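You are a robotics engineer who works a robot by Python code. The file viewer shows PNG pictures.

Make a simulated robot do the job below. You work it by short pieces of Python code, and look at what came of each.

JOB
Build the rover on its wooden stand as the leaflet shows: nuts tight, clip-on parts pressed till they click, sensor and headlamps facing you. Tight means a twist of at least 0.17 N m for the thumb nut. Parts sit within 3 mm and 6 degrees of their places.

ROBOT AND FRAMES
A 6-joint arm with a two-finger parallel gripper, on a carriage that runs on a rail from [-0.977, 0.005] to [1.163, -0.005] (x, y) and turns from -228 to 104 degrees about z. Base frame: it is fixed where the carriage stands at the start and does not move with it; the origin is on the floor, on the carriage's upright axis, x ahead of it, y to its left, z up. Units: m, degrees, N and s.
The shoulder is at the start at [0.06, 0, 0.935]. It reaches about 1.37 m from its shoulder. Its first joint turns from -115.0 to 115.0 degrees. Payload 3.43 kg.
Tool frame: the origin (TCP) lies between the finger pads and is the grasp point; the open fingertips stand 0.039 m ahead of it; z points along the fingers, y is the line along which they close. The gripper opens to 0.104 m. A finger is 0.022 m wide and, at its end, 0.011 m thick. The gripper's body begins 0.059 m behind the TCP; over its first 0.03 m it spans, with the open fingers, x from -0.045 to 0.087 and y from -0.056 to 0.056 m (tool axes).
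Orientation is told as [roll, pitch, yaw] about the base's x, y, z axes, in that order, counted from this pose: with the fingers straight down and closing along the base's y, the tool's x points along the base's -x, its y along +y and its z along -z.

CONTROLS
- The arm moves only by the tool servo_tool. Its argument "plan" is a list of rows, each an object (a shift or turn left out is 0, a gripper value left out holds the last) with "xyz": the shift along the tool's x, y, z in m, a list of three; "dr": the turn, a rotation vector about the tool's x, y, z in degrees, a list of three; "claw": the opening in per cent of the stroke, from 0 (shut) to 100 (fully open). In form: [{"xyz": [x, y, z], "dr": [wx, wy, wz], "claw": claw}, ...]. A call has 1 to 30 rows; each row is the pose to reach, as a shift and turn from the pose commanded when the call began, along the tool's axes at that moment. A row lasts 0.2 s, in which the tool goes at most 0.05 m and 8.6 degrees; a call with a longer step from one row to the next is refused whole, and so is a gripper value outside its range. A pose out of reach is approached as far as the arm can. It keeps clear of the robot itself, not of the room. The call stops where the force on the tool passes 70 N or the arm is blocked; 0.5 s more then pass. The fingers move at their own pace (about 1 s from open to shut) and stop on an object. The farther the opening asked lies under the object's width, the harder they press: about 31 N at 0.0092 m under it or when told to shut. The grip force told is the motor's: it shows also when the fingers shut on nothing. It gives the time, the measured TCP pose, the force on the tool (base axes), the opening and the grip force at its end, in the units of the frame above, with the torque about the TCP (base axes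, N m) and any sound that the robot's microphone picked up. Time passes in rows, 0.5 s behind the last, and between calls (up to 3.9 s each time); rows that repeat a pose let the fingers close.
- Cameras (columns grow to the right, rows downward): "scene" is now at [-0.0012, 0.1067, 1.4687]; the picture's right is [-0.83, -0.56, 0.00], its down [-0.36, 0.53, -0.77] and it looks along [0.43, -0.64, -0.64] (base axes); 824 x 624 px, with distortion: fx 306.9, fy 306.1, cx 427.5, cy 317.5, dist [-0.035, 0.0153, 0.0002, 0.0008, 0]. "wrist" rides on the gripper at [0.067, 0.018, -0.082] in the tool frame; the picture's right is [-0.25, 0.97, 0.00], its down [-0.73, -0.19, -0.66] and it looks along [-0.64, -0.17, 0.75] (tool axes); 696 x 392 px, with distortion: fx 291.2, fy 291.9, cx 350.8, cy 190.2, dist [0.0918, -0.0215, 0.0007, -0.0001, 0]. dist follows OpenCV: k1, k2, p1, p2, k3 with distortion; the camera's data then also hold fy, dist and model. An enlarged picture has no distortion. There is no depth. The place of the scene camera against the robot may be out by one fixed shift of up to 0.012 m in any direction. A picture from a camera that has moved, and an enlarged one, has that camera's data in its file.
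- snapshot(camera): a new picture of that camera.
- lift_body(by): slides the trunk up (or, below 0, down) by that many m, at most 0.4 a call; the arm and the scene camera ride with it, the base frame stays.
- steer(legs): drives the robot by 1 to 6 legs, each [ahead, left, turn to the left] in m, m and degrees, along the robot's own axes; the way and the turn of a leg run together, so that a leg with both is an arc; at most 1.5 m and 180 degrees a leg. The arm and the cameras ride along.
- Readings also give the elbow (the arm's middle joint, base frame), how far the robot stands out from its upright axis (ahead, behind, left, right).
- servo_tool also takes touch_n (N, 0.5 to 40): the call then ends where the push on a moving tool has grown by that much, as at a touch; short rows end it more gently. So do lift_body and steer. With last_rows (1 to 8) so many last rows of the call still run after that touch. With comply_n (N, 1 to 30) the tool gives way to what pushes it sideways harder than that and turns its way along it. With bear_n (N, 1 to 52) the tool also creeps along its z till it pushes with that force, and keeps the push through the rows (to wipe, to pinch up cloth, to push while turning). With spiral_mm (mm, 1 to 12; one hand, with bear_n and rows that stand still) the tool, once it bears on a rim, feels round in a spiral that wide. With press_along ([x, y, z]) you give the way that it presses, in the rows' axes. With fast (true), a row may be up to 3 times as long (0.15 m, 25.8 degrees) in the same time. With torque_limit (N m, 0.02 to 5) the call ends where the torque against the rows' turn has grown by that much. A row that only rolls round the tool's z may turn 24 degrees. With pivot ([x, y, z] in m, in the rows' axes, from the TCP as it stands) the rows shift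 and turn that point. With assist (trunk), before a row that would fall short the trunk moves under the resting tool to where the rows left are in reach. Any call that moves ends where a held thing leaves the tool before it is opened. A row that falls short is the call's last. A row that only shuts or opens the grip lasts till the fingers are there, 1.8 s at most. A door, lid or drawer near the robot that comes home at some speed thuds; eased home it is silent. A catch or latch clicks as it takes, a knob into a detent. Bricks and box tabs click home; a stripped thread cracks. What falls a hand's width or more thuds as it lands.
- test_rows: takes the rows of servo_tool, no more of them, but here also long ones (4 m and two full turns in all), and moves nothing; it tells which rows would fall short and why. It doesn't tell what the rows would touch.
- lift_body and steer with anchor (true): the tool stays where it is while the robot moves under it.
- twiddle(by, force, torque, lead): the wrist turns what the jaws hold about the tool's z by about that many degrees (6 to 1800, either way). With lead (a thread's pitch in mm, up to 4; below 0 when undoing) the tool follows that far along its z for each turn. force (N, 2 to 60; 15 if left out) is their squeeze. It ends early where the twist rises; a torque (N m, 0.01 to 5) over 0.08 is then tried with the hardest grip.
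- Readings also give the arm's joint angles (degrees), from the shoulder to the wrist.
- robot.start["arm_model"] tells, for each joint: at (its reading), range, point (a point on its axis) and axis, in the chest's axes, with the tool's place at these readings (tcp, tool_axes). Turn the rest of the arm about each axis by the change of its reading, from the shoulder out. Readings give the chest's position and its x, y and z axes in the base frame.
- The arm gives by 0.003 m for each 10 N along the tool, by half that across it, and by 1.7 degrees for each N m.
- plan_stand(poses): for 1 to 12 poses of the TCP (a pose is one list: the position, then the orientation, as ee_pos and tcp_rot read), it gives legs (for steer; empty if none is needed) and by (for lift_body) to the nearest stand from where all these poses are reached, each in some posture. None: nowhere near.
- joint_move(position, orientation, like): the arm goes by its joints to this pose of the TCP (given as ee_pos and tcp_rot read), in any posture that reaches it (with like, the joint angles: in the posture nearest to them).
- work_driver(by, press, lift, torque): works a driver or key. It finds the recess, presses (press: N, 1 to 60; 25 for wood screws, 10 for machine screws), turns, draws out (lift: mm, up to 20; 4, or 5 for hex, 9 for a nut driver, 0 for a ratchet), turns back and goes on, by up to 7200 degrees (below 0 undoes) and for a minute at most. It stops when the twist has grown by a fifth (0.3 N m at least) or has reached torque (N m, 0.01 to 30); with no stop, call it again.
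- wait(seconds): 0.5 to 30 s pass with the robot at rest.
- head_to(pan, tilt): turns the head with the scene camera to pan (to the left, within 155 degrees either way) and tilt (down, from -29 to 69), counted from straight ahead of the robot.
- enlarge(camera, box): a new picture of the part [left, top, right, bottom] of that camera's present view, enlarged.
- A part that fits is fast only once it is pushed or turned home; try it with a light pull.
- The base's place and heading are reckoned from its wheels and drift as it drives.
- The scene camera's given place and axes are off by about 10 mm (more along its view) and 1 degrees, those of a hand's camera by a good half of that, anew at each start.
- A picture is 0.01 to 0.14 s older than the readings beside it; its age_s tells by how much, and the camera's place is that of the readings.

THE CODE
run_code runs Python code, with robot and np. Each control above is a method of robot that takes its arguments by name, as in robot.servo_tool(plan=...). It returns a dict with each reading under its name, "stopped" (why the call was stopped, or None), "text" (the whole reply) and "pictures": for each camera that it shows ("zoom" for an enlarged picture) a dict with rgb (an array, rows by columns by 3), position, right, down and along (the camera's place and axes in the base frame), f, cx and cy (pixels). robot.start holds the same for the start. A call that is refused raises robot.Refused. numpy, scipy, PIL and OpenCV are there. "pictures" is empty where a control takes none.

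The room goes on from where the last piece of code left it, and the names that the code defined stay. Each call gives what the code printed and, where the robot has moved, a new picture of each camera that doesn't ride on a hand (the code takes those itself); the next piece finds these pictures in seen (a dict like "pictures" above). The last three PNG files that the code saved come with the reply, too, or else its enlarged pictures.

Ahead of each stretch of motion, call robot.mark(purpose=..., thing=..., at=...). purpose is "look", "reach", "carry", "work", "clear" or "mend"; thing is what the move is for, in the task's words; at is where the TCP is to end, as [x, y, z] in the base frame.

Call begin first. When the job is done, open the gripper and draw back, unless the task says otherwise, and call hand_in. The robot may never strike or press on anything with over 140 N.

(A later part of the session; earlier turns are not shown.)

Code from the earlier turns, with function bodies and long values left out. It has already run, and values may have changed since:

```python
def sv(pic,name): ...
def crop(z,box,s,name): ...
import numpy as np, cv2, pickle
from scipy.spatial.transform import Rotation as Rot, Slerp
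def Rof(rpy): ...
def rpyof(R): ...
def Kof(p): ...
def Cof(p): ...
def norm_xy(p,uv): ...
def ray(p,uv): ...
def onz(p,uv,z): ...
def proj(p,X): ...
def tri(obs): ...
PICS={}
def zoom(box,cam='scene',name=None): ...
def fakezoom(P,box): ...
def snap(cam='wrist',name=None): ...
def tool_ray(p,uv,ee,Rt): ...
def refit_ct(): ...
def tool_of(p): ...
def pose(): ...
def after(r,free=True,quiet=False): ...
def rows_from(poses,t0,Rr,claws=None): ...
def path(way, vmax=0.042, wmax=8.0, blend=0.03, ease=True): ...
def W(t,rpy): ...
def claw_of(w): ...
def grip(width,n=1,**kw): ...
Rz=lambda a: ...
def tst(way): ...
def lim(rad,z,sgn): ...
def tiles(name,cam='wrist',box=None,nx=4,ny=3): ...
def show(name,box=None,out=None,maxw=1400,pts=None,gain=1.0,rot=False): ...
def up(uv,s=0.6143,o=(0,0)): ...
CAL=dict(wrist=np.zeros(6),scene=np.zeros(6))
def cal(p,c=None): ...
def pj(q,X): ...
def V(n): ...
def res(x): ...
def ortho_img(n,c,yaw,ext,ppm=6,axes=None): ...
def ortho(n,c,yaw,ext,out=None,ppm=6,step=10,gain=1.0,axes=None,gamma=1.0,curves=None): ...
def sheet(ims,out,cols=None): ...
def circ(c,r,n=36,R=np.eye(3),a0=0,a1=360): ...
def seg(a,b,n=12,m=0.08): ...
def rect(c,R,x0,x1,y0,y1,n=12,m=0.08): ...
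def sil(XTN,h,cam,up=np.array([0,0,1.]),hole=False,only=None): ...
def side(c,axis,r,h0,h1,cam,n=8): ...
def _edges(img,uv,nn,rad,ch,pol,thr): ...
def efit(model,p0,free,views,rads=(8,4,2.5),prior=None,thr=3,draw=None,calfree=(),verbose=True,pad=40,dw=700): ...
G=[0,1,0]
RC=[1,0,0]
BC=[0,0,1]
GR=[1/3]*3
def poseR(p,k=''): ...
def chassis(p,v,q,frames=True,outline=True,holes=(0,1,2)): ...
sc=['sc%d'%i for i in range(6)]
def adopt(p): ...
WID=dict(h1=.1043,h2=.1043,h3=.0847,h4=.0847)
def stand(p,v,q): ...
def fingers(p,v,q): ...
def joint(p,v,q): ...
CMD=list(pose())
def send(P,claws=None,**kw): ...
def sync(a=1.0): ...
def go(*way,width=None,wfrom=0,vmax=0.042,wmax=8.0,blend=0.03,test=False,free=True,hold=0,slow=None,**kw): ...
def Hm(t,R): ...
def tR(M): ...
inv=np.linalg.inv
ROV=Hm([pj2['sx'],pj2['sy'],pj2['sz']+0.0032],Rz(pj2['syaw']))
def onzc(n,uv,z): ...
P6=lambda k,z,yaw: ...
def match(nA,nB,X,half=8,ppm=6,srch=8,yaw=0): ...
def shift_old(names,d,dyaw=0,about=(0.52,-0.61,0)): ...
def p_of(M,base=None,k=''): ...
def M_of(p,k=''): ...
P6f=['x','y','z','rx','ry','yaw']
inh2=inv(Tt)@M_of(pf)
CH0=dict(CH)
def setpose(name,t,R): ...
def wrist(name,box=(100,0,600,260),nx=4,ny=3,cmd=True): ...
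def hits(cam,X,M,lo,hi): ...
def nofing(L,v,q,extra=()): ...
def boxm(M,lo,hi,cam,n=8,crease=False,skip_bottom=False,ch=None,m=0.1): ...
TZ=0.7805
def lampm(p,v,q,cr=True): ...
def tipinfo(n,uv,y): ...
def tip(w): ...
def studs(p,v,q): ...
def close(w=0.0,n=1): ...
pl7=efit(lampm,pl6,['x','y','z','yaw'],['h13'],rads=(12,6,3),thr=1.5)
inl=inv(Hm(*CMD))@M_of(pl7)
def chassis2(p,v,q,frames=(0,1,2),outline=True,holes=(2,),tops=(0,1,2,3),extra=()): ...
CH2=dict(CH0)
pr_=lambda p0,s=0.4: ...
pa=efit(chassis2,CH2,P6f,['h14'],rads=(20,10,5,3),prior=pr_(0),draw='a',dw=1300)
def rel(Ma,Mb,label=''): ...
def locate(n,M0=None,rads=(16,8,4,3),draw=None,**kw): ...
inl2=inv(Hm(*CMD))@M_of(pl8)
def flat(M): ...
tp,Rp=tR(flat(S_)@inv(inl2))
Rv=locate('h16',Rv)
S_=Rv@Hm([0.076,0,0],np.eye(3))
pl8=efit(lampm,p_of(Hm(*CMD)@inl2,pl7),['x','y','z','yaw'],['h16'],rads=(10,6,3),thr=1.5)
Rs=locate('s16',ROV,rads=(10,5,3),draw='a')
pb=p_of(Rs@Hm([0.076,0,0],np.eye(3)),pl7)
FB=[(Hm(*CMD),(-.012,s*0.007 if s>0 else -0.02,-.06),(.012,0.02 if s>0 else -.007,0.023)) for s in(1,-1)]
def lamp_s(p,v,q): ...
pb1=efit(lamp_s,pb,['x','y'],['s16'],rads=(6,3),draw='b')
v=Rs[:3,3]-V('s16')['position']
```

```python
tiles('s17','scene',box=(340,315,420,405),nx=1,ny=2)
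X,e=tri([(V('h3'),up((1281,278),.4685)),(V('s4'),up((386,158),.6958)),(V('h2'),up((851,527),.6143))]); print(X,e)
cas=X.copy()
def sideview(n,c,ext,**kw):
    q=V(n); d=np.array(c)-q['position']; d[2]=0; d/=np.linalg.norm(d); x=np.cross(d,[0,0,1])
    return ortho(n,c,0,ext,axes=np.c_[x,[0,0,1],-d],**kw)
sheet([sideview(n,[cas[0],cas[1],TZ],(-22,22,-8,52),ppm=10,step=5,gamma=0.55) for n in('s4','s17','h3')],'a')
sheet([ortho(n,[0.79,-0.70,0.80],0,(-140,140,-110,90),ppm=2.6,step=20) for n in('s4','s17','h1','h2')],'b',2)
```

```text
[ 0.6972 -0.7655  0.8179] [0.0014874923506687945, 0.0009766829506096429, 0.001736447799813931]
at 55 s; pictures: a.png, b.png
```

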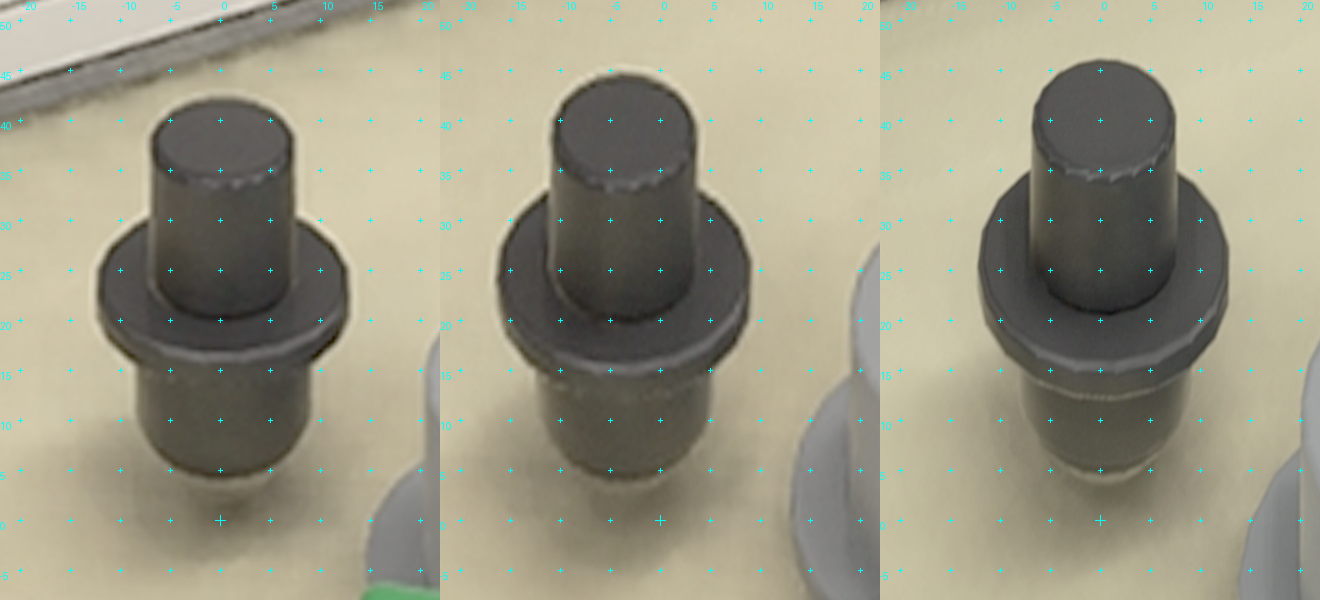

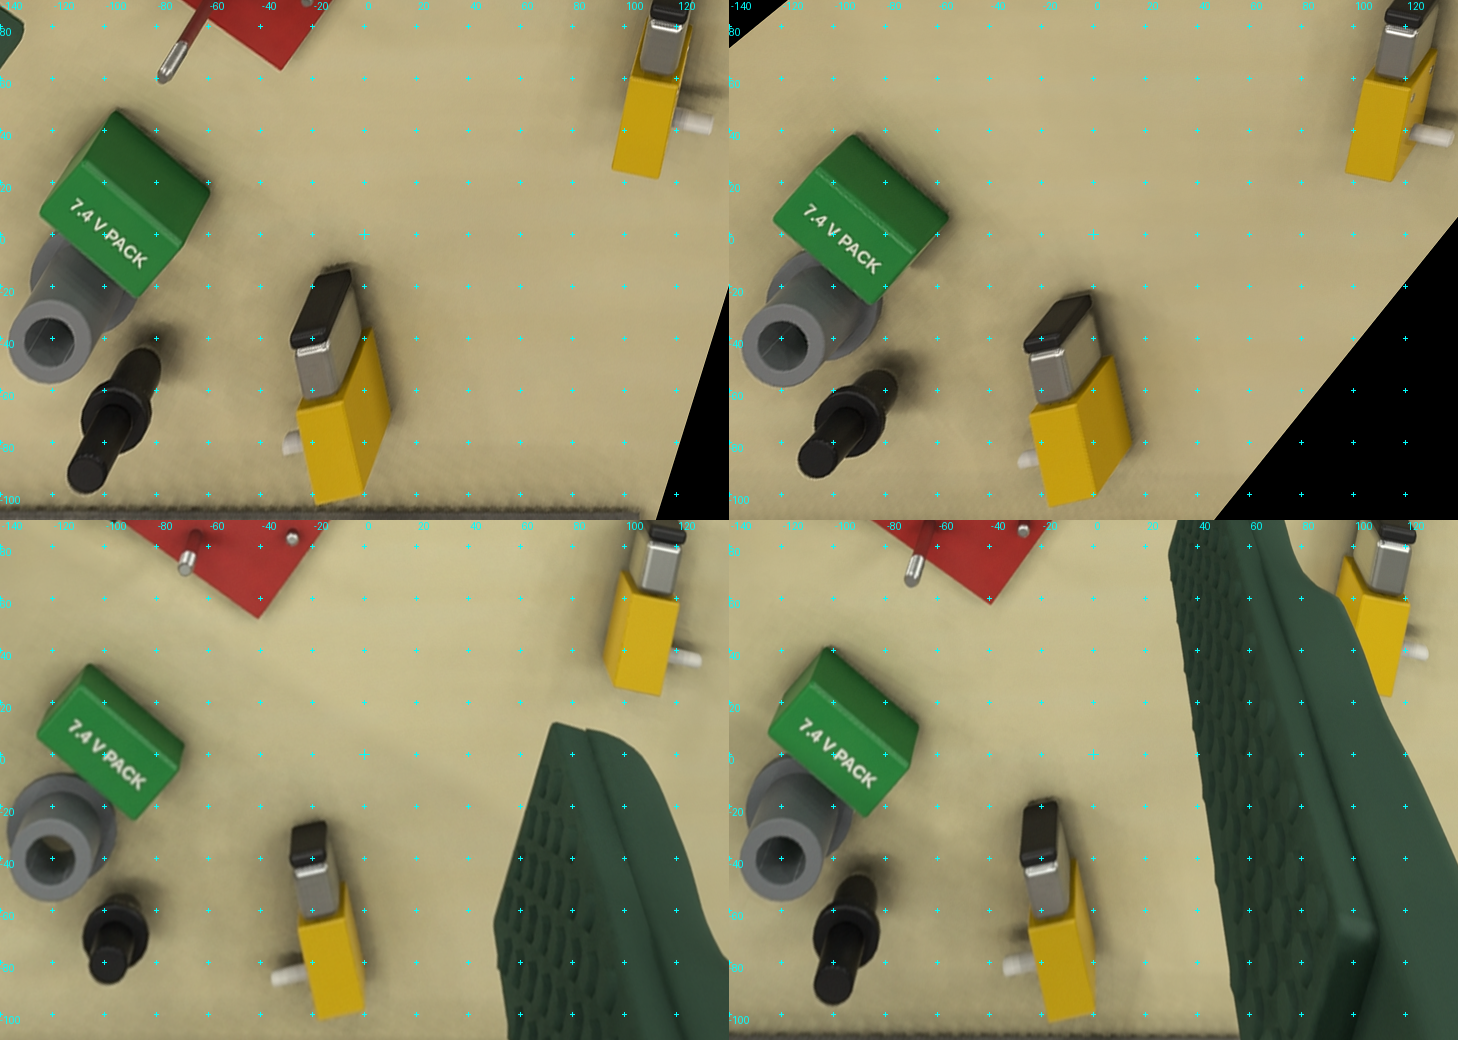

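```python
ROV=flat(Hm([0.5201,-0.6087,0.8276],Rz(89.8)))
p_=p_of(ROV,CH2); p_.update({k:0 for k in sc})
p_=efit(chassis2,p_,['sc3','sc4'],['s16'],rads=(16,8,4,3))
def fix_scene(p_,old):
    # keep old scene pictures as they were by baking the calibration in
    for n in old:
        if n in PICS and PICS[n].get('cam')=='scene':
            q=V(n); PICS[n]=dict(q); PICS[n]['cam']='baked'
    adopt(p_)
CAL['baked']=np.zeros(6)
fix_scene(p_,['s2','s3','s4','s6'])
robot.mark(purpose="clear",thing="headlamp bar",at=list(CMD[0]+[0,0,0.05]))
t,R=CMD
r=send([(t+[0,0,0.0005],R)],[claw_of(0.024)]); after(r,False)
robot.mark(purpose="reach",thing="caster",at=[cas[0],cas[1],0.8305])
go(W(t+[0,0,0.055],R),W([0.68,-0.745,0.905],-100),W([cas[0],cas[1],0.858],-90),width=0.032,wfrom=2)
wrist('h17',box=(150,0,600,260),nx=3,ny=2); show('h17')
zoom([440,310,485,350],'scene','a')
```

```text
sc3=-0.00117(0.00003)  sc4=0.00360(0.00005)
{'s16': (219, 0.28)}
t 56.0 pos [ 0.5213 -0.533   0.8584] rpy [  0.07   0.23 179.65] F [-0.3, -0.8, 1.0] T [-0.03, 0.0, 0.01] w 0.0235 gf 0.0 J [13.6, 39.3, 0.0, 108.8, 0.5, 31.9, 39.2] stop None ["joints allow a turn about the tool's z of: [130.0, -210.0]"]
t 59.3 pos [ 0.6952 -0.7653  0.8592] rpy [  0.06   0.11 -90.24] F [-0.3, 0.7, 0.8] T [-0.03, -0.03, 0.02] w 0.0315 gf 0.0 J [-7.2, 42.9, 0.0, 99.4, 0.0, 37.9, -29.6] stop None ["joints allow a turn about the tool's z of: [200.0, -140.0]"]
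   meas-cmd mm [-1.95  0.18  1.23] deg [ 0.11 -0.06 -0.24]
h17 scale 1.0836 box (0, 0, 1292, 761) (761, 1292, 3)
at 59 s; pictures: scene, h17.png, a.png
```

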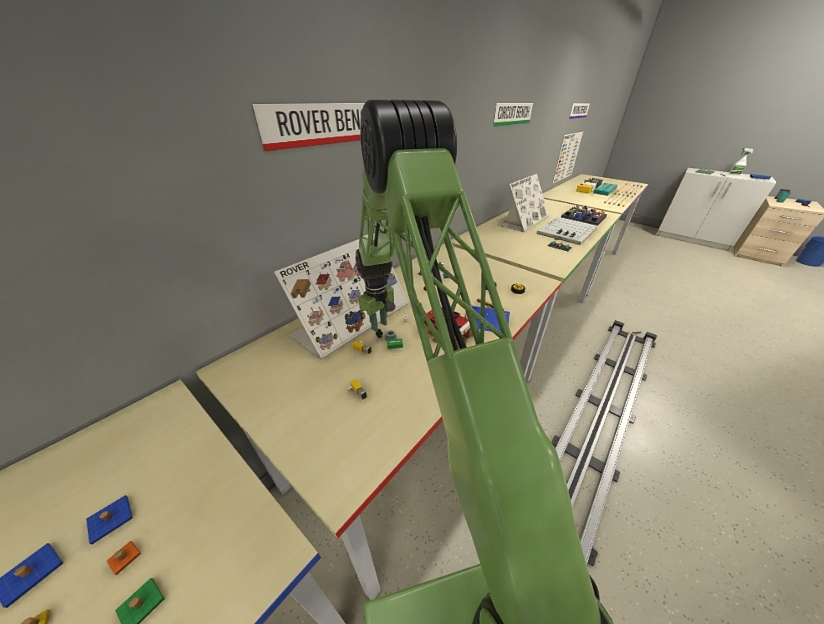

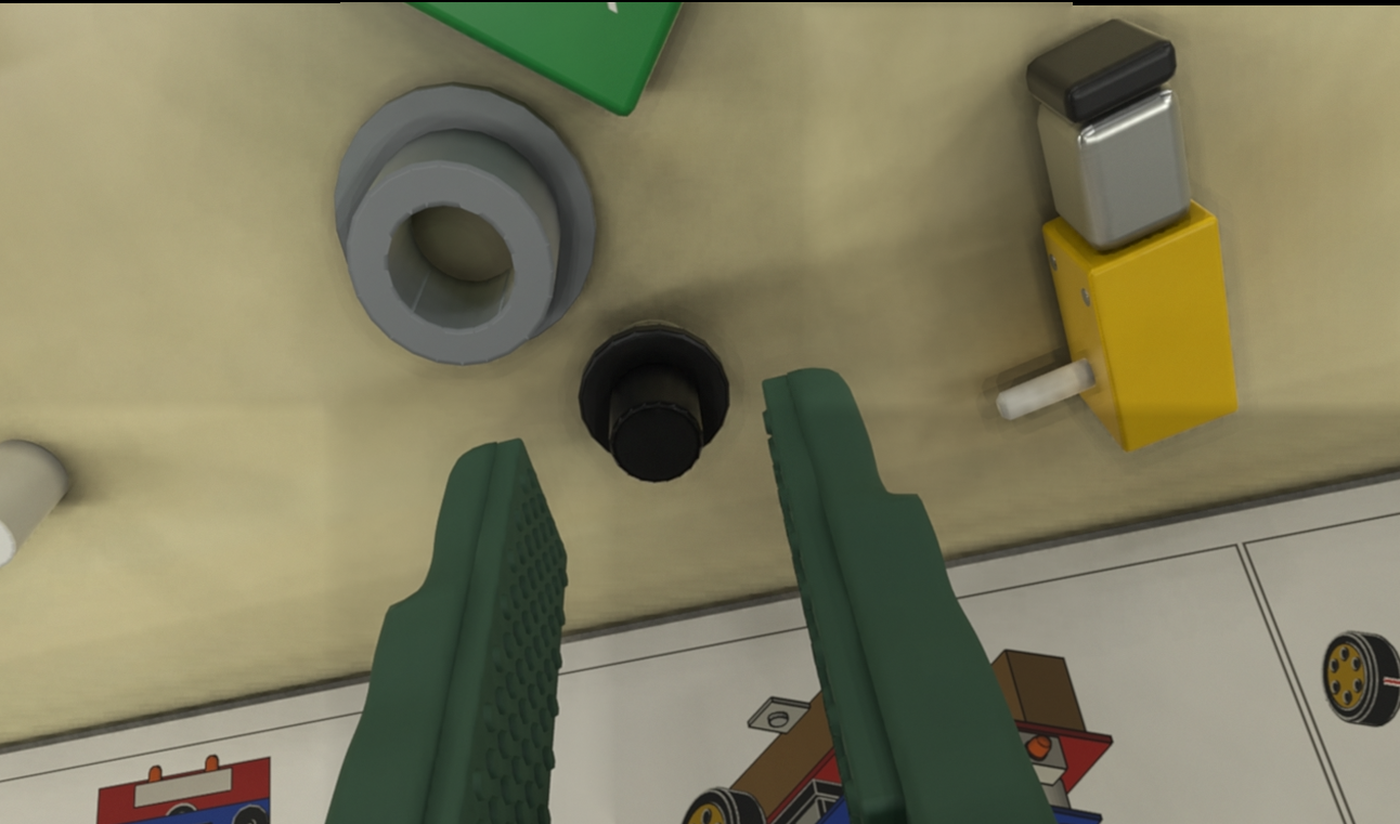

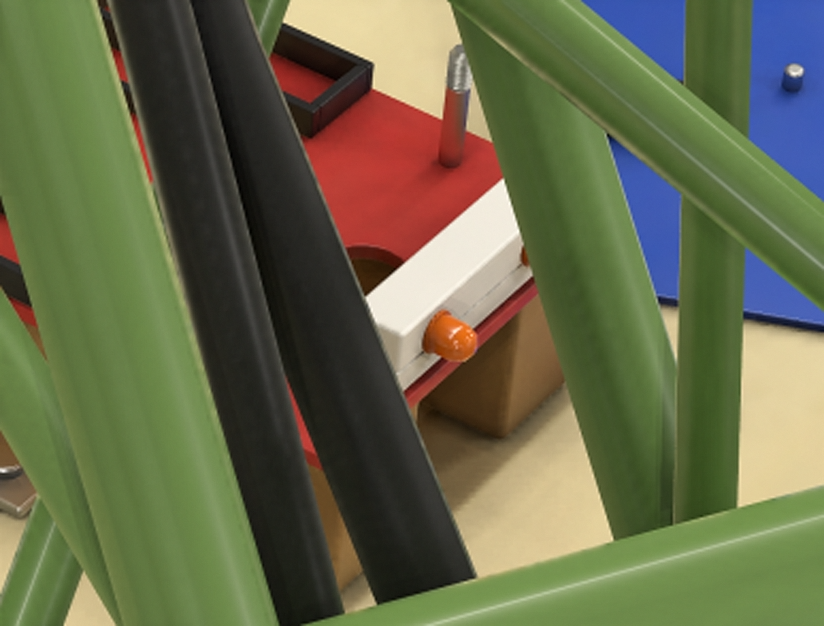

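```python
def cyl(M,r,z0,z1,cam,n=24,only=None,ch=GR,pol=0):
    X,T,ok=sil(circ(M[:3,3]+M[:3,2]*z1,r,n,M[:3,:3]),z1-z0,cam,M[:3,2],only=only); return (X,T,ok,ch,pol)
def cylocc(cam,X,M,r,z0,z1):
    Mi=inv(M); o=Mi[:3,:3]@cam+Mi[:3,3]; P=X@Mi[:3,:3].T+Mi[:3,3]; occ=np.zeros(len(X),bool)
    for z in np.linspace(z0,z1,8):
        s=(z-o[2])/(P[:,2]-o[2]); Q=o+(P-o)*s[:,None]; occ|=(s<0.999)&(s>0)&(np.hypot(Q[:,0],Q[:,1])<r)
    return occ
def casm(p,v,q):
    M=M_of(p); cam=q['position']
    a=cyl(M,p['rf'],p['zf']-0.003,p['zf'],cam,36); a=(a[0],a[1],a[2]&~cylocc(cam,a[0],M,p['rk']+0.0006,p['zf'],p['zk']),*a[3:])
    return nofing([a,cyl(M,p['rk'],p['zf'],p['zk'],cam,24,only='top')],v,q)
pk=dict(x=cas[0],y=cas[1],z=TZ,rx=0,ry=0,yaw=0,rf=.0125,zf=.024,rk=.007,zk=.0385)
pk1=efit(casm,pk,['x','y'],['h17'],rads=(14,6,3))
pk1=efit(casm,pk1,['x','y','rf','rk','zk','zf'],['h17','s17'],rads=(5,3),draw='a',dw=450)
pk1=efit(casm,pk1,['x','y'],['h17'],rads=(5,3))
g=np.array([pk1['x'],pk1['y'],TZ+pk1['zf']+0.0035+tip(0.014)]); print(g)
```

```text
x=0.69661(0.00006)  y=-0.76914(0.00007)
{'h17': (29, 0.57)}
x=0.69633(0.00006)  y=-0.77048(0.00016)  rf=0.01237(0.00005)  rk=0.00714(0.00019)  zk=0.03606(0.00047)  zf=0.02295(0.00029)
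{'h17': (40, 0.29), 's17': (19, 1.66)}
x=0.69633(0.00004)  y=-0.77049(0.00004)
{'h17': (40, 0.28)}
[ 0.6963 -0.7705  0.8295]
at 59 s; pictures: a.png
```

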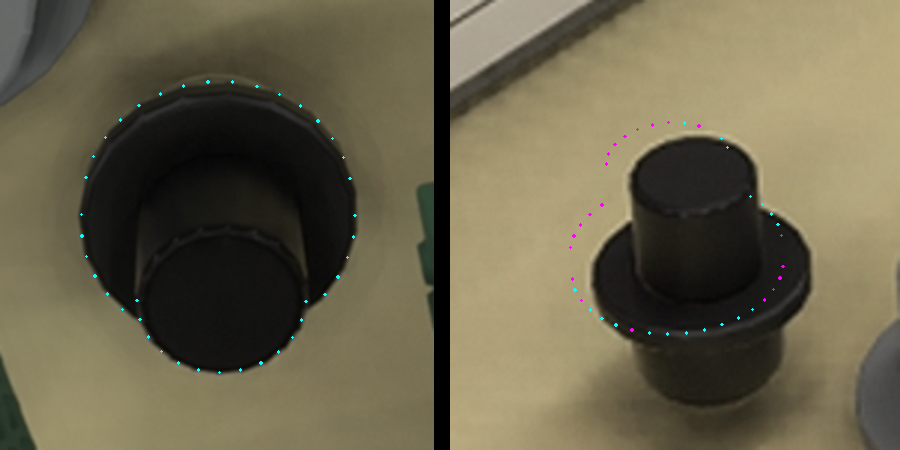

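```python
g=np.array([0.6965,-0.769,0.8312])
go(W(g,-90),vmax=0.015)
wrist('h18',box=(200,20,500,260),nx=2,ny=2)
pk2=efit(casm,pk1,['x','y'],['h18'],rads=(14,6,3))
pk2=efit(casm,pk2,['x','y','rf','rk','zk','zf'],['h17','h18'],rads=(5,3),draw='a',dw=450)
tiles('s18','scene',box=(355,310,415,355),nx=1,ny=1); show('s18',maxw=800)
print(inv(Hm(*CMD))@M_of(pk2)[:,3])
```

```text
t 60.2 pos [ 0.6943 -0.7714  0.8321] rpy [  0.08   0.13 -90.23] F [-0.4, 0.4, -0.5] T [0.0, -0.03, 0.01] w 0.0315 gf 0.2 J [-7.3, 44.8, 0.0, 99.4, 0.1, 36.0, -29.4] stop None ["joints allow a turn about the tool's z of: [200.0, -140.0]"]
   meas-cmd mm [-2.21 -2.41  0.9 ] deg [ 0.13 -0.08 -0.23]
x=0.69564(0.00004)  y=-0.76891(0.00006)
{'h18': (40, 0.51)}
x=0.69475(0.00020)  y=-0.77314(0.00094)  rf=0.01302(0.00018)  rk=0.00761(0.00013)  zk=0.02973(0.00136)  zf=0.01581(0.00160)
{'h17': (13, 1.06), 'h18': (40, 0.39)}
s18 scale 1.0444 box (0, 0, 766, 575) (575, 766, 3)
[-0.0041 -0.0018  0.0507  1.    ]
at 60 s; pictures: scene, a.png, s18.png
```

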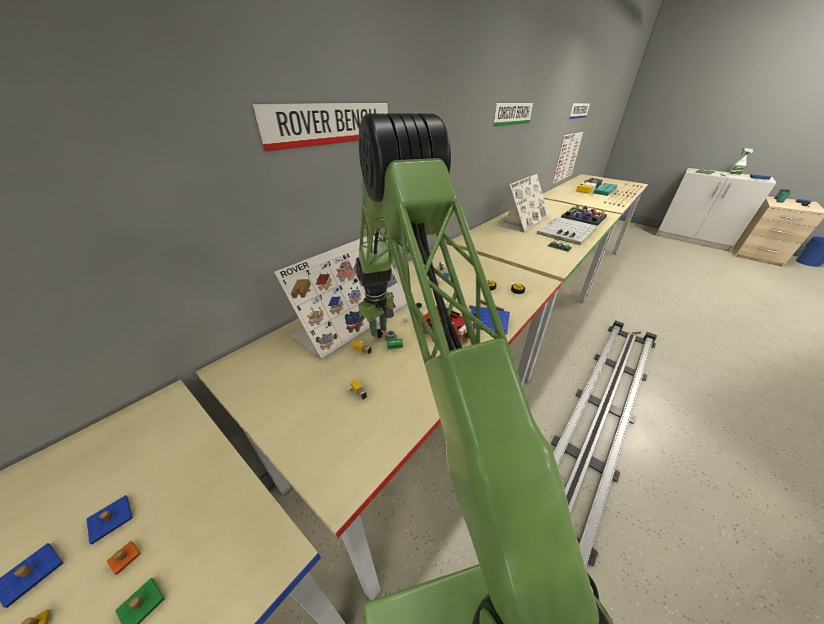

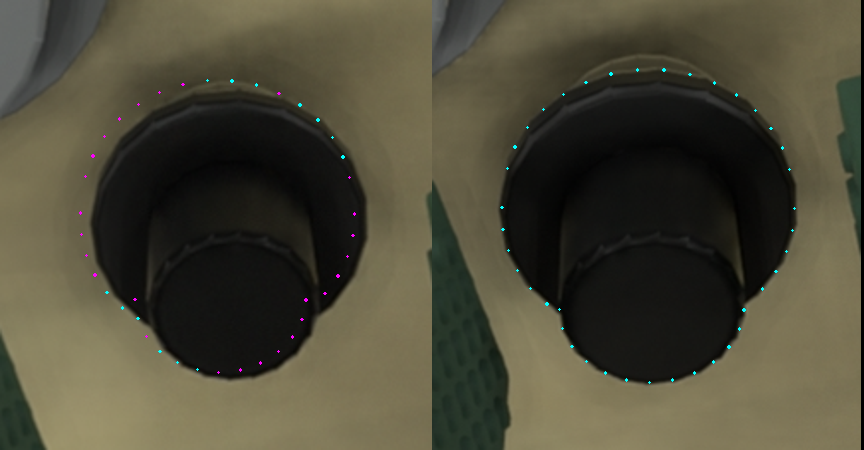

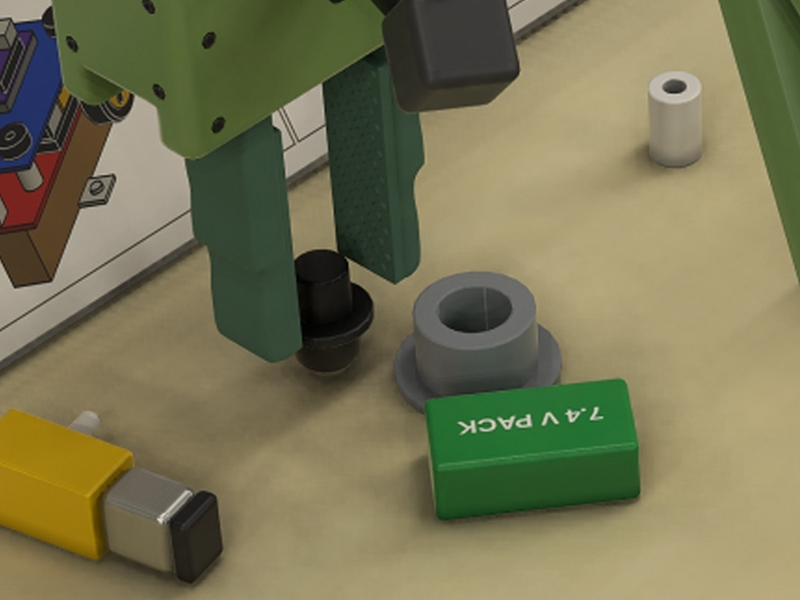

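```python
pk1.update(x=0.69564,y=-0.76891)
t,R=CMD; t=t+[-0.0008,0,-0.001]
r=send([(t,R),(t,R)],[None,claw_of(0.002)]); after(r,False)
wrist('h19',box=(200,20,500,260),nx=2,ny=2)
pk3=efit(casm,pk1,['x','y'],['h19'],rads=(14,6,3),draw='a',dw=450)
ink=inv(Hm(*CMD))@M_of(pk3); print(ink[:3,3])
```

```text
t 61.1 pos [ 0.6955 -0.7696  0.83  ] rpy [  0.1    0.18 -89.68] F [-0.3, -0.2, -0.2] T [-0.01, 0.0, -0.01] w 0.0148 gf 31.0 J [-7.2, 44.9, 0.0, 99.4, 0.1, 35.9, -30.0] stop None ["joints allow a turn about the tool's z of: [200.0, -140.0]"]
x=0.69581(0.00009)  y=-0.76987(0.00005)
{'h19': (16, 0.36)}
[-0.0009  0.0001  0.0497]
at 61 s; pictures: scene, a.png
```

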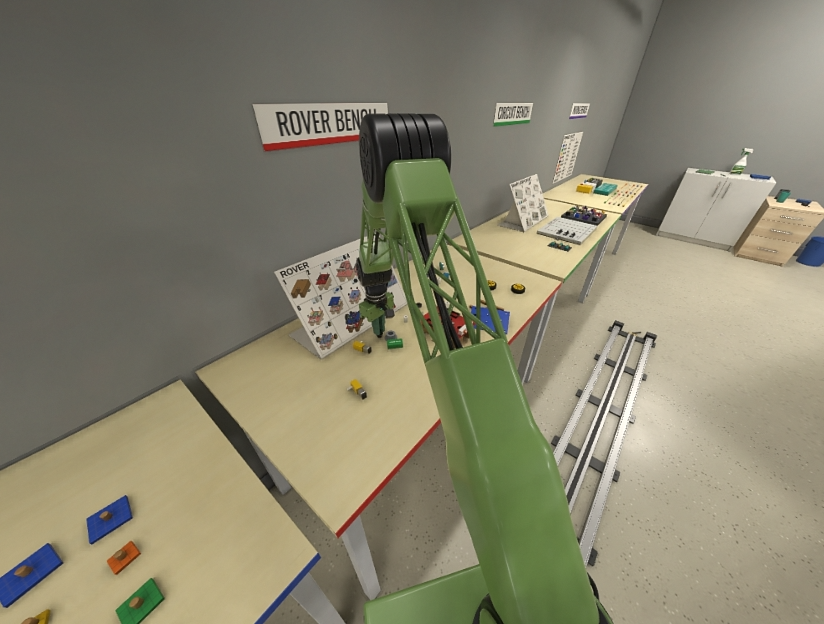

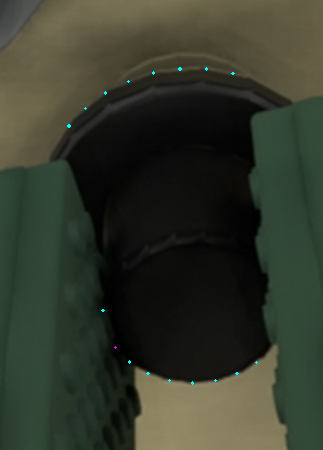

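```python
hole=(ROV@[0.053,0,0,1])[:3]; R=Rof([0,0,-90]); tp=hole-[0,0,0.020]-R@ink[:3,3]; print(tp)
robot.mark(purpose="carry",thing="caster",at=list(tp))
t=CMD[0]
go(W([t[0],t[1]+0.005,0.915],-90),W([tp[0],tp[1],0.925],-90),W(tp+[0,0,0.023],-90),vmax=0.04)
wrist('h20'); show('h20')
LAMPB=(Hm([0.076,0,0],np.eye(3)),(-.008,-.035,0),(.008,.035,.018))
Rv=locate('h20',ROV,holes=(),extra=[LAMPB],draw='a')
pk4=efit(casm,p_of(Hm(*CMD)@ink,pk3),['x','y'],['h20'],rads=(8,4,3))
rel(Rv@Hm([0.053,0,-0.02],np.eye(3)),M_of(pk4),'caster in seat')
```

```text
[ 0.5202 -0.5548  0.8573]
t 63.8 pos [ 0.5194 -0.5554  0.8821] rpy [  0.03   0.16 -89.82] F [-0.1, 0.3, 0.4] T [-0.07, 0.01, 0.0] w 0.0148 gf 30.6 J [12.4, 38.7, 0.0, 106.1, 0.0, 35.4, -49.5] stop None ["joints allow a turn about the tool's z of: [220.0, -120.0]"]
   meas-cmd mm [-0.79 -0.55  1.78] deg [ 0.16 -0.03  0.18]
h20 scale 0.6734 box (0, 0, 2079, 1109) (1109, 2079, 3)
x=0.52151(0.00003)  y=-0.61061(0.00005)  z=0.82766(0.00006)  rx=0.41374(0.04993)  ry=-0.49661(0.06337)  yaw=89.52198(0.03679)
{'h20': (106, 0.51)}
x=0.52044(0.00008)  y=-0.55567(0.00004)
{'h20': (17, 0.75)}
caster in seat mm [ 1.95  1.54 22.45] deg [ -0.71   0.07 -89.52]
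at 64 s; pictures: scene, h20.png, a.png
```

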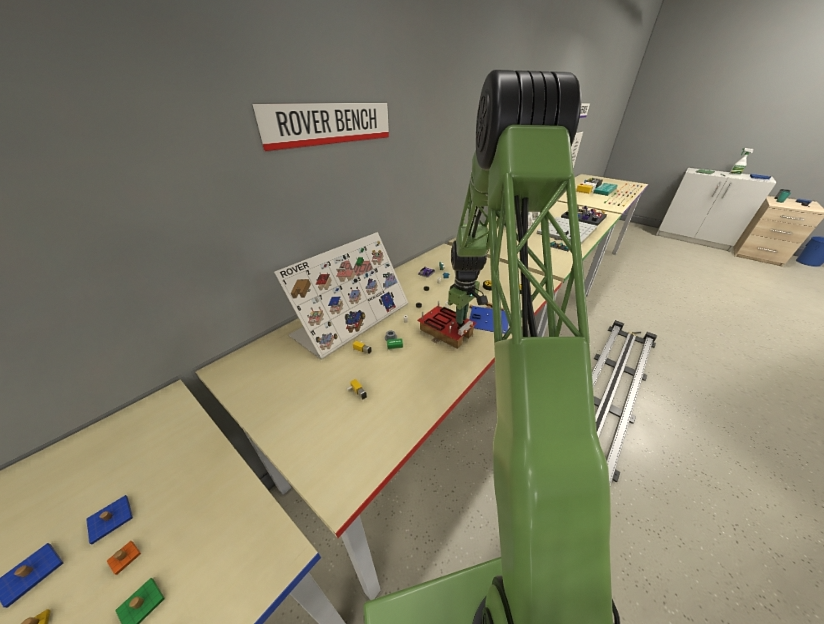

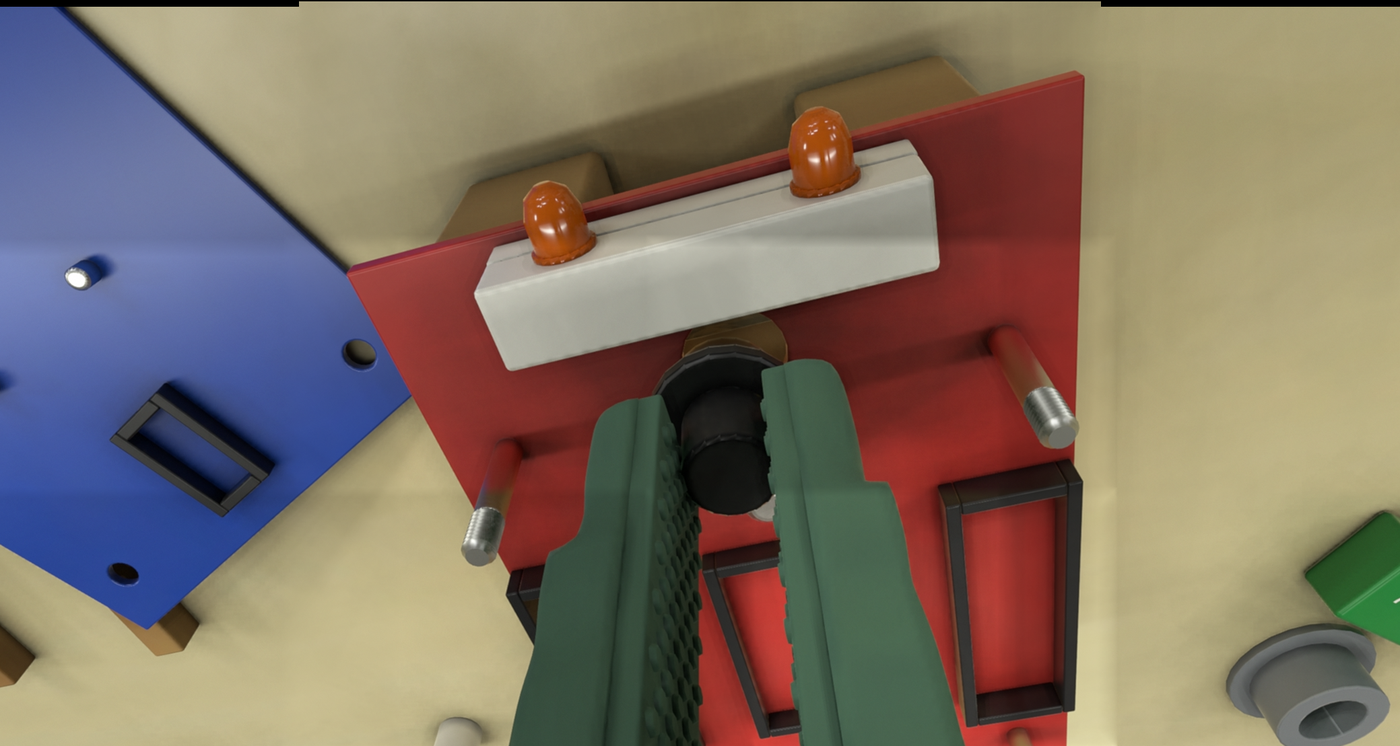

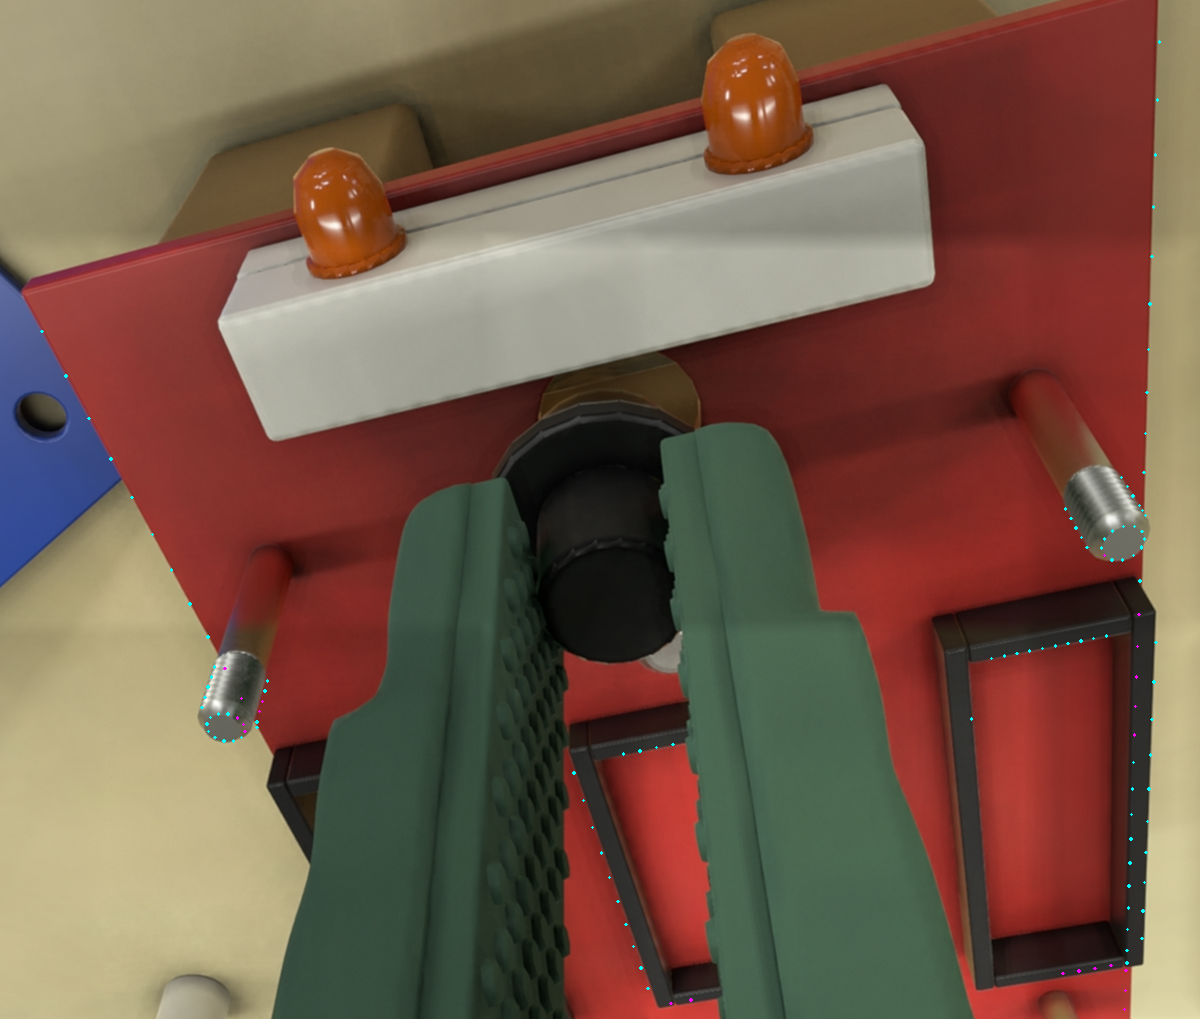

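```python
def chassis2(p,v,q,frames=(0,1,2),outline=True,holes=(2,),tops=(0,1,2,3),extra=()):
    M=M_of(p,v+'.') if v+'.x' in p else M_of(p); R=M[:3,:3]; c=M[:3,3]; cam=q['position']; u=R[:,2]; L=[]
    FR=[(0,p['ba'],p['bb'],p['bh']),(p['my'],p['ma'],p['mb'],p['mh']),(-p['my'],p['ma'],p['mb'],p['mh'])]
    if outline:
        X,T,ok=sil(rect(c,R,-p['L'],p['L'],-p['Wd'],p['Wd'],30,0.03),p['th'],cam,u)
        for fy,a,b,h in FR[1:]: ok=ok&~hits(cam,X,M,(p['fx']-a-.001,fy-b-.0005,0),(p['fx']+a+.001,fy+b+.0005,h+.0005))
        L.append((X,T,ok,G,1))
    for i,(hx,hr) in enumerate(((p['h1'],p['r1']),(p['h2'],p['r2']),(p['h3'],p['r3']))):
        if i in holes: L.append((*sil(circ(c+R@[hx,0,0],hr,30,R),p['th'],cam,u,hole=True,only='top'),None,0))
    for i,(fy,a,b,h) in enumerate(FR):
        if i not in frames: continue
        c2=c+R@[p['fx'],fy,h]; w=p['wall']
        L.append((*sil(rect(c2,R,-a,a,-b,b,10),h,cam,u,only='top'),RC,1))
        L.append((*sil(rect(c2,R,-a+w,a-w,-b+w,b-w,10,0.15),h,cam,u,hole=True,only='top'),RC,-1))
    for i,(sx,sg) in enumerate(((p['stf'],1),(p['stf'],-1),(p['str'],1),(p['str'],-1))):
        if i in tops:
            b=c+R@[sx,sg*p['sty'],0]; X,T,ok=side(b,u,p['sr'],p['sth']-0.008,p['sth']-0.002,cam,6); L.append((X,T,ok,BC,0))
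            X,T,N=circ(b+u*p['sth'],p['srt'],12,R); L.append((X,T,np.ones(12,bool),GR,0))
    return nofing(L,v,q,[(M@e[0],e[1],e[2]) for e in extra])
WID.update(h6=.072,h8=.072,h9=.072)
KW=dict(h2=dict(holes=(0,1,2)),h3=dict(holes=(0,1,2)),h4=dict(holes=(0,1,2)),h5=dict(holes=(0,1,2)),h6=dict(holes=(0,1,2)),s4=dict(holes=(0,1,2)),
 h14=dict(extra=[(Hm([0.076,0,0.009],np.eye(3)),(-.01,-.036,0),(.02,.036,.018))]),h16=dict(extra=[LAMPB]),h20=dict(holes=(),extra=[LAMPB]),s16=dict(tops=(1,2,3)))
p0=dict(CH2); fr_=[]; pri_={'L':(.08465,2e-5),'Wd':(.05955,5e-5)}
for v in KW:
    M0=M_of(CH0) if v in('h2','h3','h4','h5','s4') else (Hm(*tool_of(PICS['h6']))@inh2 if v=='h6' else ROV)
    M0=locate(v,M0,**KW[v]) if v not in('s4','s16','h2') else M0
    p0=p_of(M0,p0,v+'.'); fr_+=[v+'.'+k for k in P6f]
    pri_[v+'.rx']=(0,.3); pri_[v+'.ry']=(0,.3)
geo2=['L','Wd','th','h1','r1','h2','r2','h3','r3','ba','bb','bh','my','ma','mb','mh','fx','wall','stf','str','sty','sth','sr','srt']
pg=efit(lambda p,v,q:chassis2(p,v,q,**KW[v]),p0,geo2+fr_,list(KW),rads=(6,4,3),prior=pri_,verbose=False)
print({k:round(pg[k]*1e3,2) for k in geo2})
for v in KW: print(v,[round(pg[v+'.'+k],4) for k in P6f])
```

```text
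x=0.71466(0.00003)  y=-0.55796(0.00003)  z=0.78435(0.00009)  rx=-0.22498(0.08565)  ry=-0.07877(0.04909)  yaw=-35.73716(0.02661)
{'h3': (280, 0.41)}
x=0.71395(0.00003)  y=-0.55729(0.00004)  z=0.78297(0.00013)  rx=0.04338(0.08026)  ry=0.03794(0.06100)  yaw=-35.62852(0.02867)
{'h4': (232, 0.43)}
x=0.71444(0.00002)  y=-0.55727(0.00002)  z=0.78406(0.00003)  rx=-0.16759(0.05233)  ry=-0.15181(0.02415)  yaw=-35.70630(0.03116)
{'h5': (199, 0.53)}
x=0.59143(0.00003)  y=-0.58960(0.00002)  z=0.85990(0.00005)  rx=-0.01049(0.05994)  ry=0.14308(0.03508)  yaw=45.93969(0.03528)
{'h6': (194, 0.56)}
x=0.51992(0.00005)  y=-0.60846(0.00002)  z=0.82812(0.00007)  rx=0.25849(0.05282)  ry=-0.36380(0.04923)  yaw=89.31941(0.02389)
{'h14': (105, 0.43)}
x=0.52002(0.00004)  y=-0.60789(0.00002)  z=0.82705(0.00006)  rx=0.13997(0.04820)  ry=-0.48303(0.04531)  yaw=89.85027(0.02090)
{'h16': (96, 0.3)}
x=0.52157(0.00003)  y=-0.61077(0.00003)  z=0.82727(0.00007)  rx=-0.15584(0.06526)  ry=-0.76306(0.07614)  yaw=89.89576(0.02861)
{'h20': (109, 0.51)}
{'L': np.float64(84.65), 'Wd': np.float64(59.64), 'th': np.float64(3.44), 'h1': np.float64(-69.75), 'r1': np.float64(3.52), 'h2': np.float64(23.99), 'r2': np.float64(5.41), 'h3': np.float64(52.91), 'r3': np.float64(9.51), 'ba': np.float64(29.44), 'bb': np.float64(17.48), 'bh': np.float64(5.85), 'my': np.float64(45.83), 'ma': np.float64(35.43), 'mb': np.float64(12.89), 'mh': np.float64(7.87), 'fx': np.float64(-19.86), 'wall': np.float64(2.88), 'stf': np.float64(44.89), 'str': np.float64(-71.67), 'sty': np.float64(46.82), 'sth': np.float64(32.16), 'sr': np.float64(2.93), 'srt': np.float64(1.97)}
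h2 [np.float64(0.7144), np.float64(-0.5577), np.float64(0.7838), np.float64(0.2294), np.float64(0.0603), np.float64(-35.6407)]
h3 [np.float64(0.7146), np.float64(-0.5579), np.float64(0.7843), np.float64(-0.1657), np.float64(-0.1652), np.float64(-35.7346)]
h4 [np.float64(0.714), np.float64(-0.5572), np.float64(0.7832), np.float64(-0.0229), np.float64(-0.1684), np.float64(-35.6335)]
h5 [np.float64(0.7142), np.float64(-0.5571), np.float64(0.7838), np.float64(-0.1362), np.float64(-0.146), np.float64(-35.7135)]
h6 [np.float64(0.5915), np.float64(-0.5897), np.float64(0.8599), np.float64(0.1955), np.float64(0.0772), np.float64(45.7728)]
s4 [np.float64(0.7143), np.float64(-0.5579), np.float64(0.7838), np.float64(-0.0523), np.float64(0.0818), np.float64(-35.7114)]
h14 [np.float64(0.5198), np.float64(-0.6085), np.float64(0.8283), np.float64(0.079), np.float64(-0.0537), np.float64(89.4178)]
h16 [np.float64(0.5199), np.float64(-0.608), np.float64(0.8272), np.float64(-0.0159), np.float64(-0.1735), np.float64(89.9495)]
h20 [np.float64(0.5216), np.float64(-0.6109), np.float64(0.8276), np.float64(0.0845), np.float64(-0.055), np.float64(89.809)]
s16 [np.float64(0.521), np.float64(-0.6081), np.float64(0.8285), np.float64(0.074), np.float64(-0.2127), np.float64(89.8096)]
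at 64 s; pictures: none, as the robot has not moved
```

```python
for k in geo2: CH2[k]=pg[k]
Rv=M_of(pg,'h20.'); hole=(Rv@[CH2['h3'],0,0,1])[:3]; tp=hole-[0,0,0.020]-R@ink[:3,3]; print(tp)
go(W(tp+[0,0,0.0195],-90),W(tp+[0,0,0.0155],-90),vmax=0.006,blend=0)
wrist('h21')
Rv=locate('h21',Rv,holes=(),extra=[LAMPB])
rel(Rv@Hm([CH2['h3'],0,-0.02],np.eye(3)),Hm(*CMD)@ink,'caster in seat')
zoom([440,310,485,350],'scene','a')
```

```text
[ 0.5216 -0.5572  0.8574]
t 64.6 pos [ 0.521  -0.5581  0.8737] rpy [  0.04   0.1  -89.75] F [-0.3, -0.9, 4.2] T [-0.06, -0.03, 0.02] w 0.0148 gf 30.5 J [12.1, 39.3, 0.0, 106.1, 0.0, 34.8, -49.3] stop None ["joints allow a turn about the tool's z of: [220.0, -120.0]"]
   meas-cmd mm [-0.64 -0.94  0.85] deg [ 0.1  -0.04  0.25]
x=0.52101(0.00002)  y=-0.60965(0.00002)  z=0.82696(0.00004)  rx=0.09646(0.03525)  ry=-0.06250(0.04136)  yaw=89.80951(0.01927)
{'h21': (116, 0.19)}
caster in seat mm [-1.28 -0.55 16.18] deg [ -0.12  -0.03 -89.81]
at 65 s; pictures: scene, a.png
```

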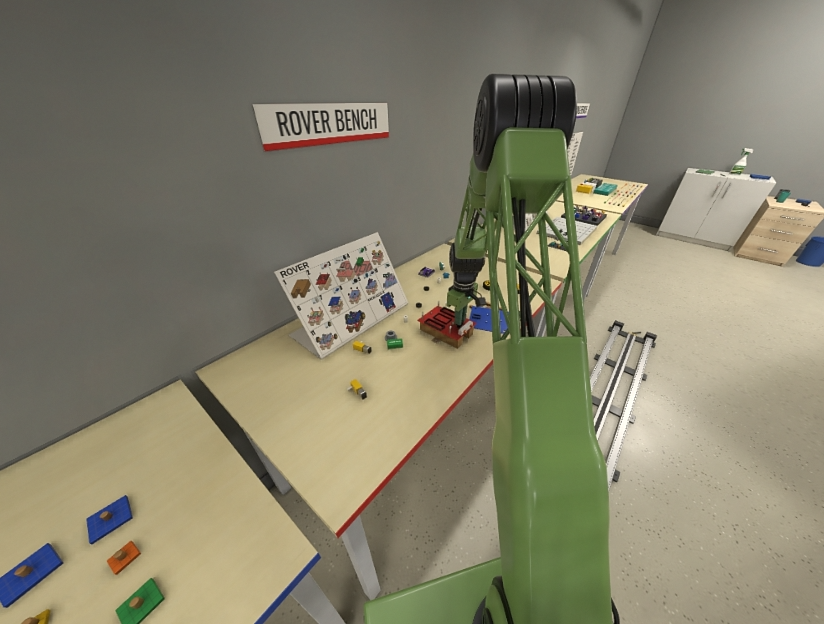

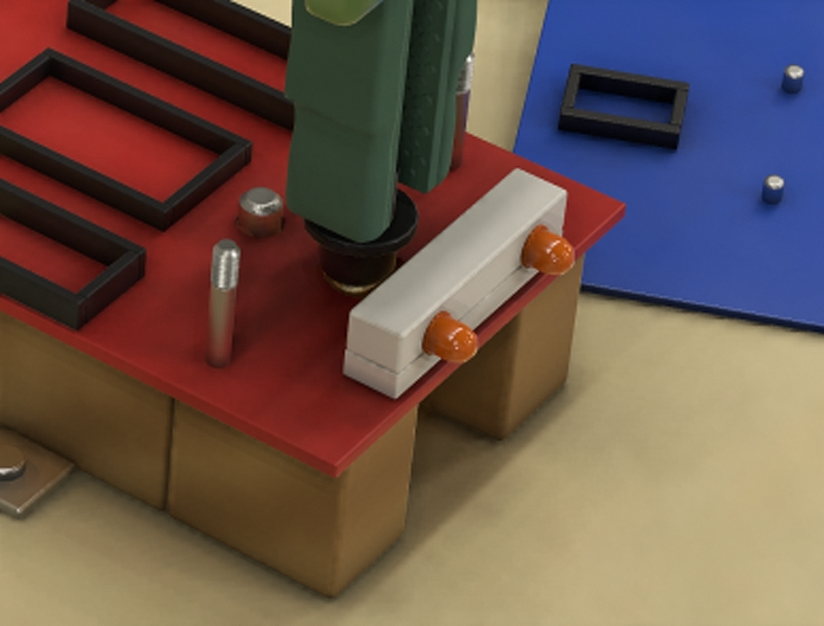

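```python
t=CMD[0].copy(); c=t+[-0.0005,0.0012,0]
robot.mark(purpose="work",thing="caster",at=list(c-[0,0,0.016]))
r=go(W(c+[0,0,0.0012],-90),W(c+[0,0,-0.024],-90),vmax=0.0025,blend=0,touch_n=18,free=False)
wrist('h22')
Rv=locate('h22',Rv,holes=(),extra=[LAMPB])
pk4=efit(casm,p_of(Hm(*CMD)@ink,pk3),['x','y'],['h22'],rads=(8,4,3)); print(inv(Hm(*CMD))@M_of(pk4)[:,3])
rel(Rv@Hm([CH2['h3'],0,-0.02],np.eye(3)),Hm(*CMD)@ink,'caster in seat')
zoom([440,310,485,350],'scene','a')
```

```text
t 67.4 pos [ 0.5209 -0.5569  0.8613] rpy [  0.05   0.14 -89.77] F [0.0, -0.3, 2.1] T [0.02, 0.07, 0.01] w 0.0148 gf 30.9 J [12.3, 40.0, 0.0, 106.6, -0.1, 33.5, -49.4] stop stopped in row 11: the force on the tool changed by as much as was asked; the commanded pose now lies on the row's line, as far along as the tool got ["joints allow a turn about the tool's z of: [220.0, -120.0]", 'heard: snap', "stopped in row 11: the force on the tool changed by as much as was asked; the commanded pose now lies on the row's line, as far along as the tool got"]
   meas-cmd mm [-0.24 -0.98 12.4 ] deg [ 0.14 -0.05  0.23]
   cmd now [ 0.5211 -0.556   0.8614]
x=0.52150(0.00003)  y=-0.61007(0.00005)  z=0.82821(0.00007)  rx=1.16684(0.06427)  ry=-0.12299(0.07461)  yaw=89.94147(0.03880)
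{'h22': (59, 0.31)}
x=0.52142(0.00009)  y=-0.55678(0.00007)
{'h22': (9, 0.3)}
[-0.0008  0.0003  0.0497  1.    ]
caster in seat mm [ 0.3  -0.01  3.43] deg [ -1.01  -0.82 -89.94]
at 67 s; pictures: scene, a.png
```

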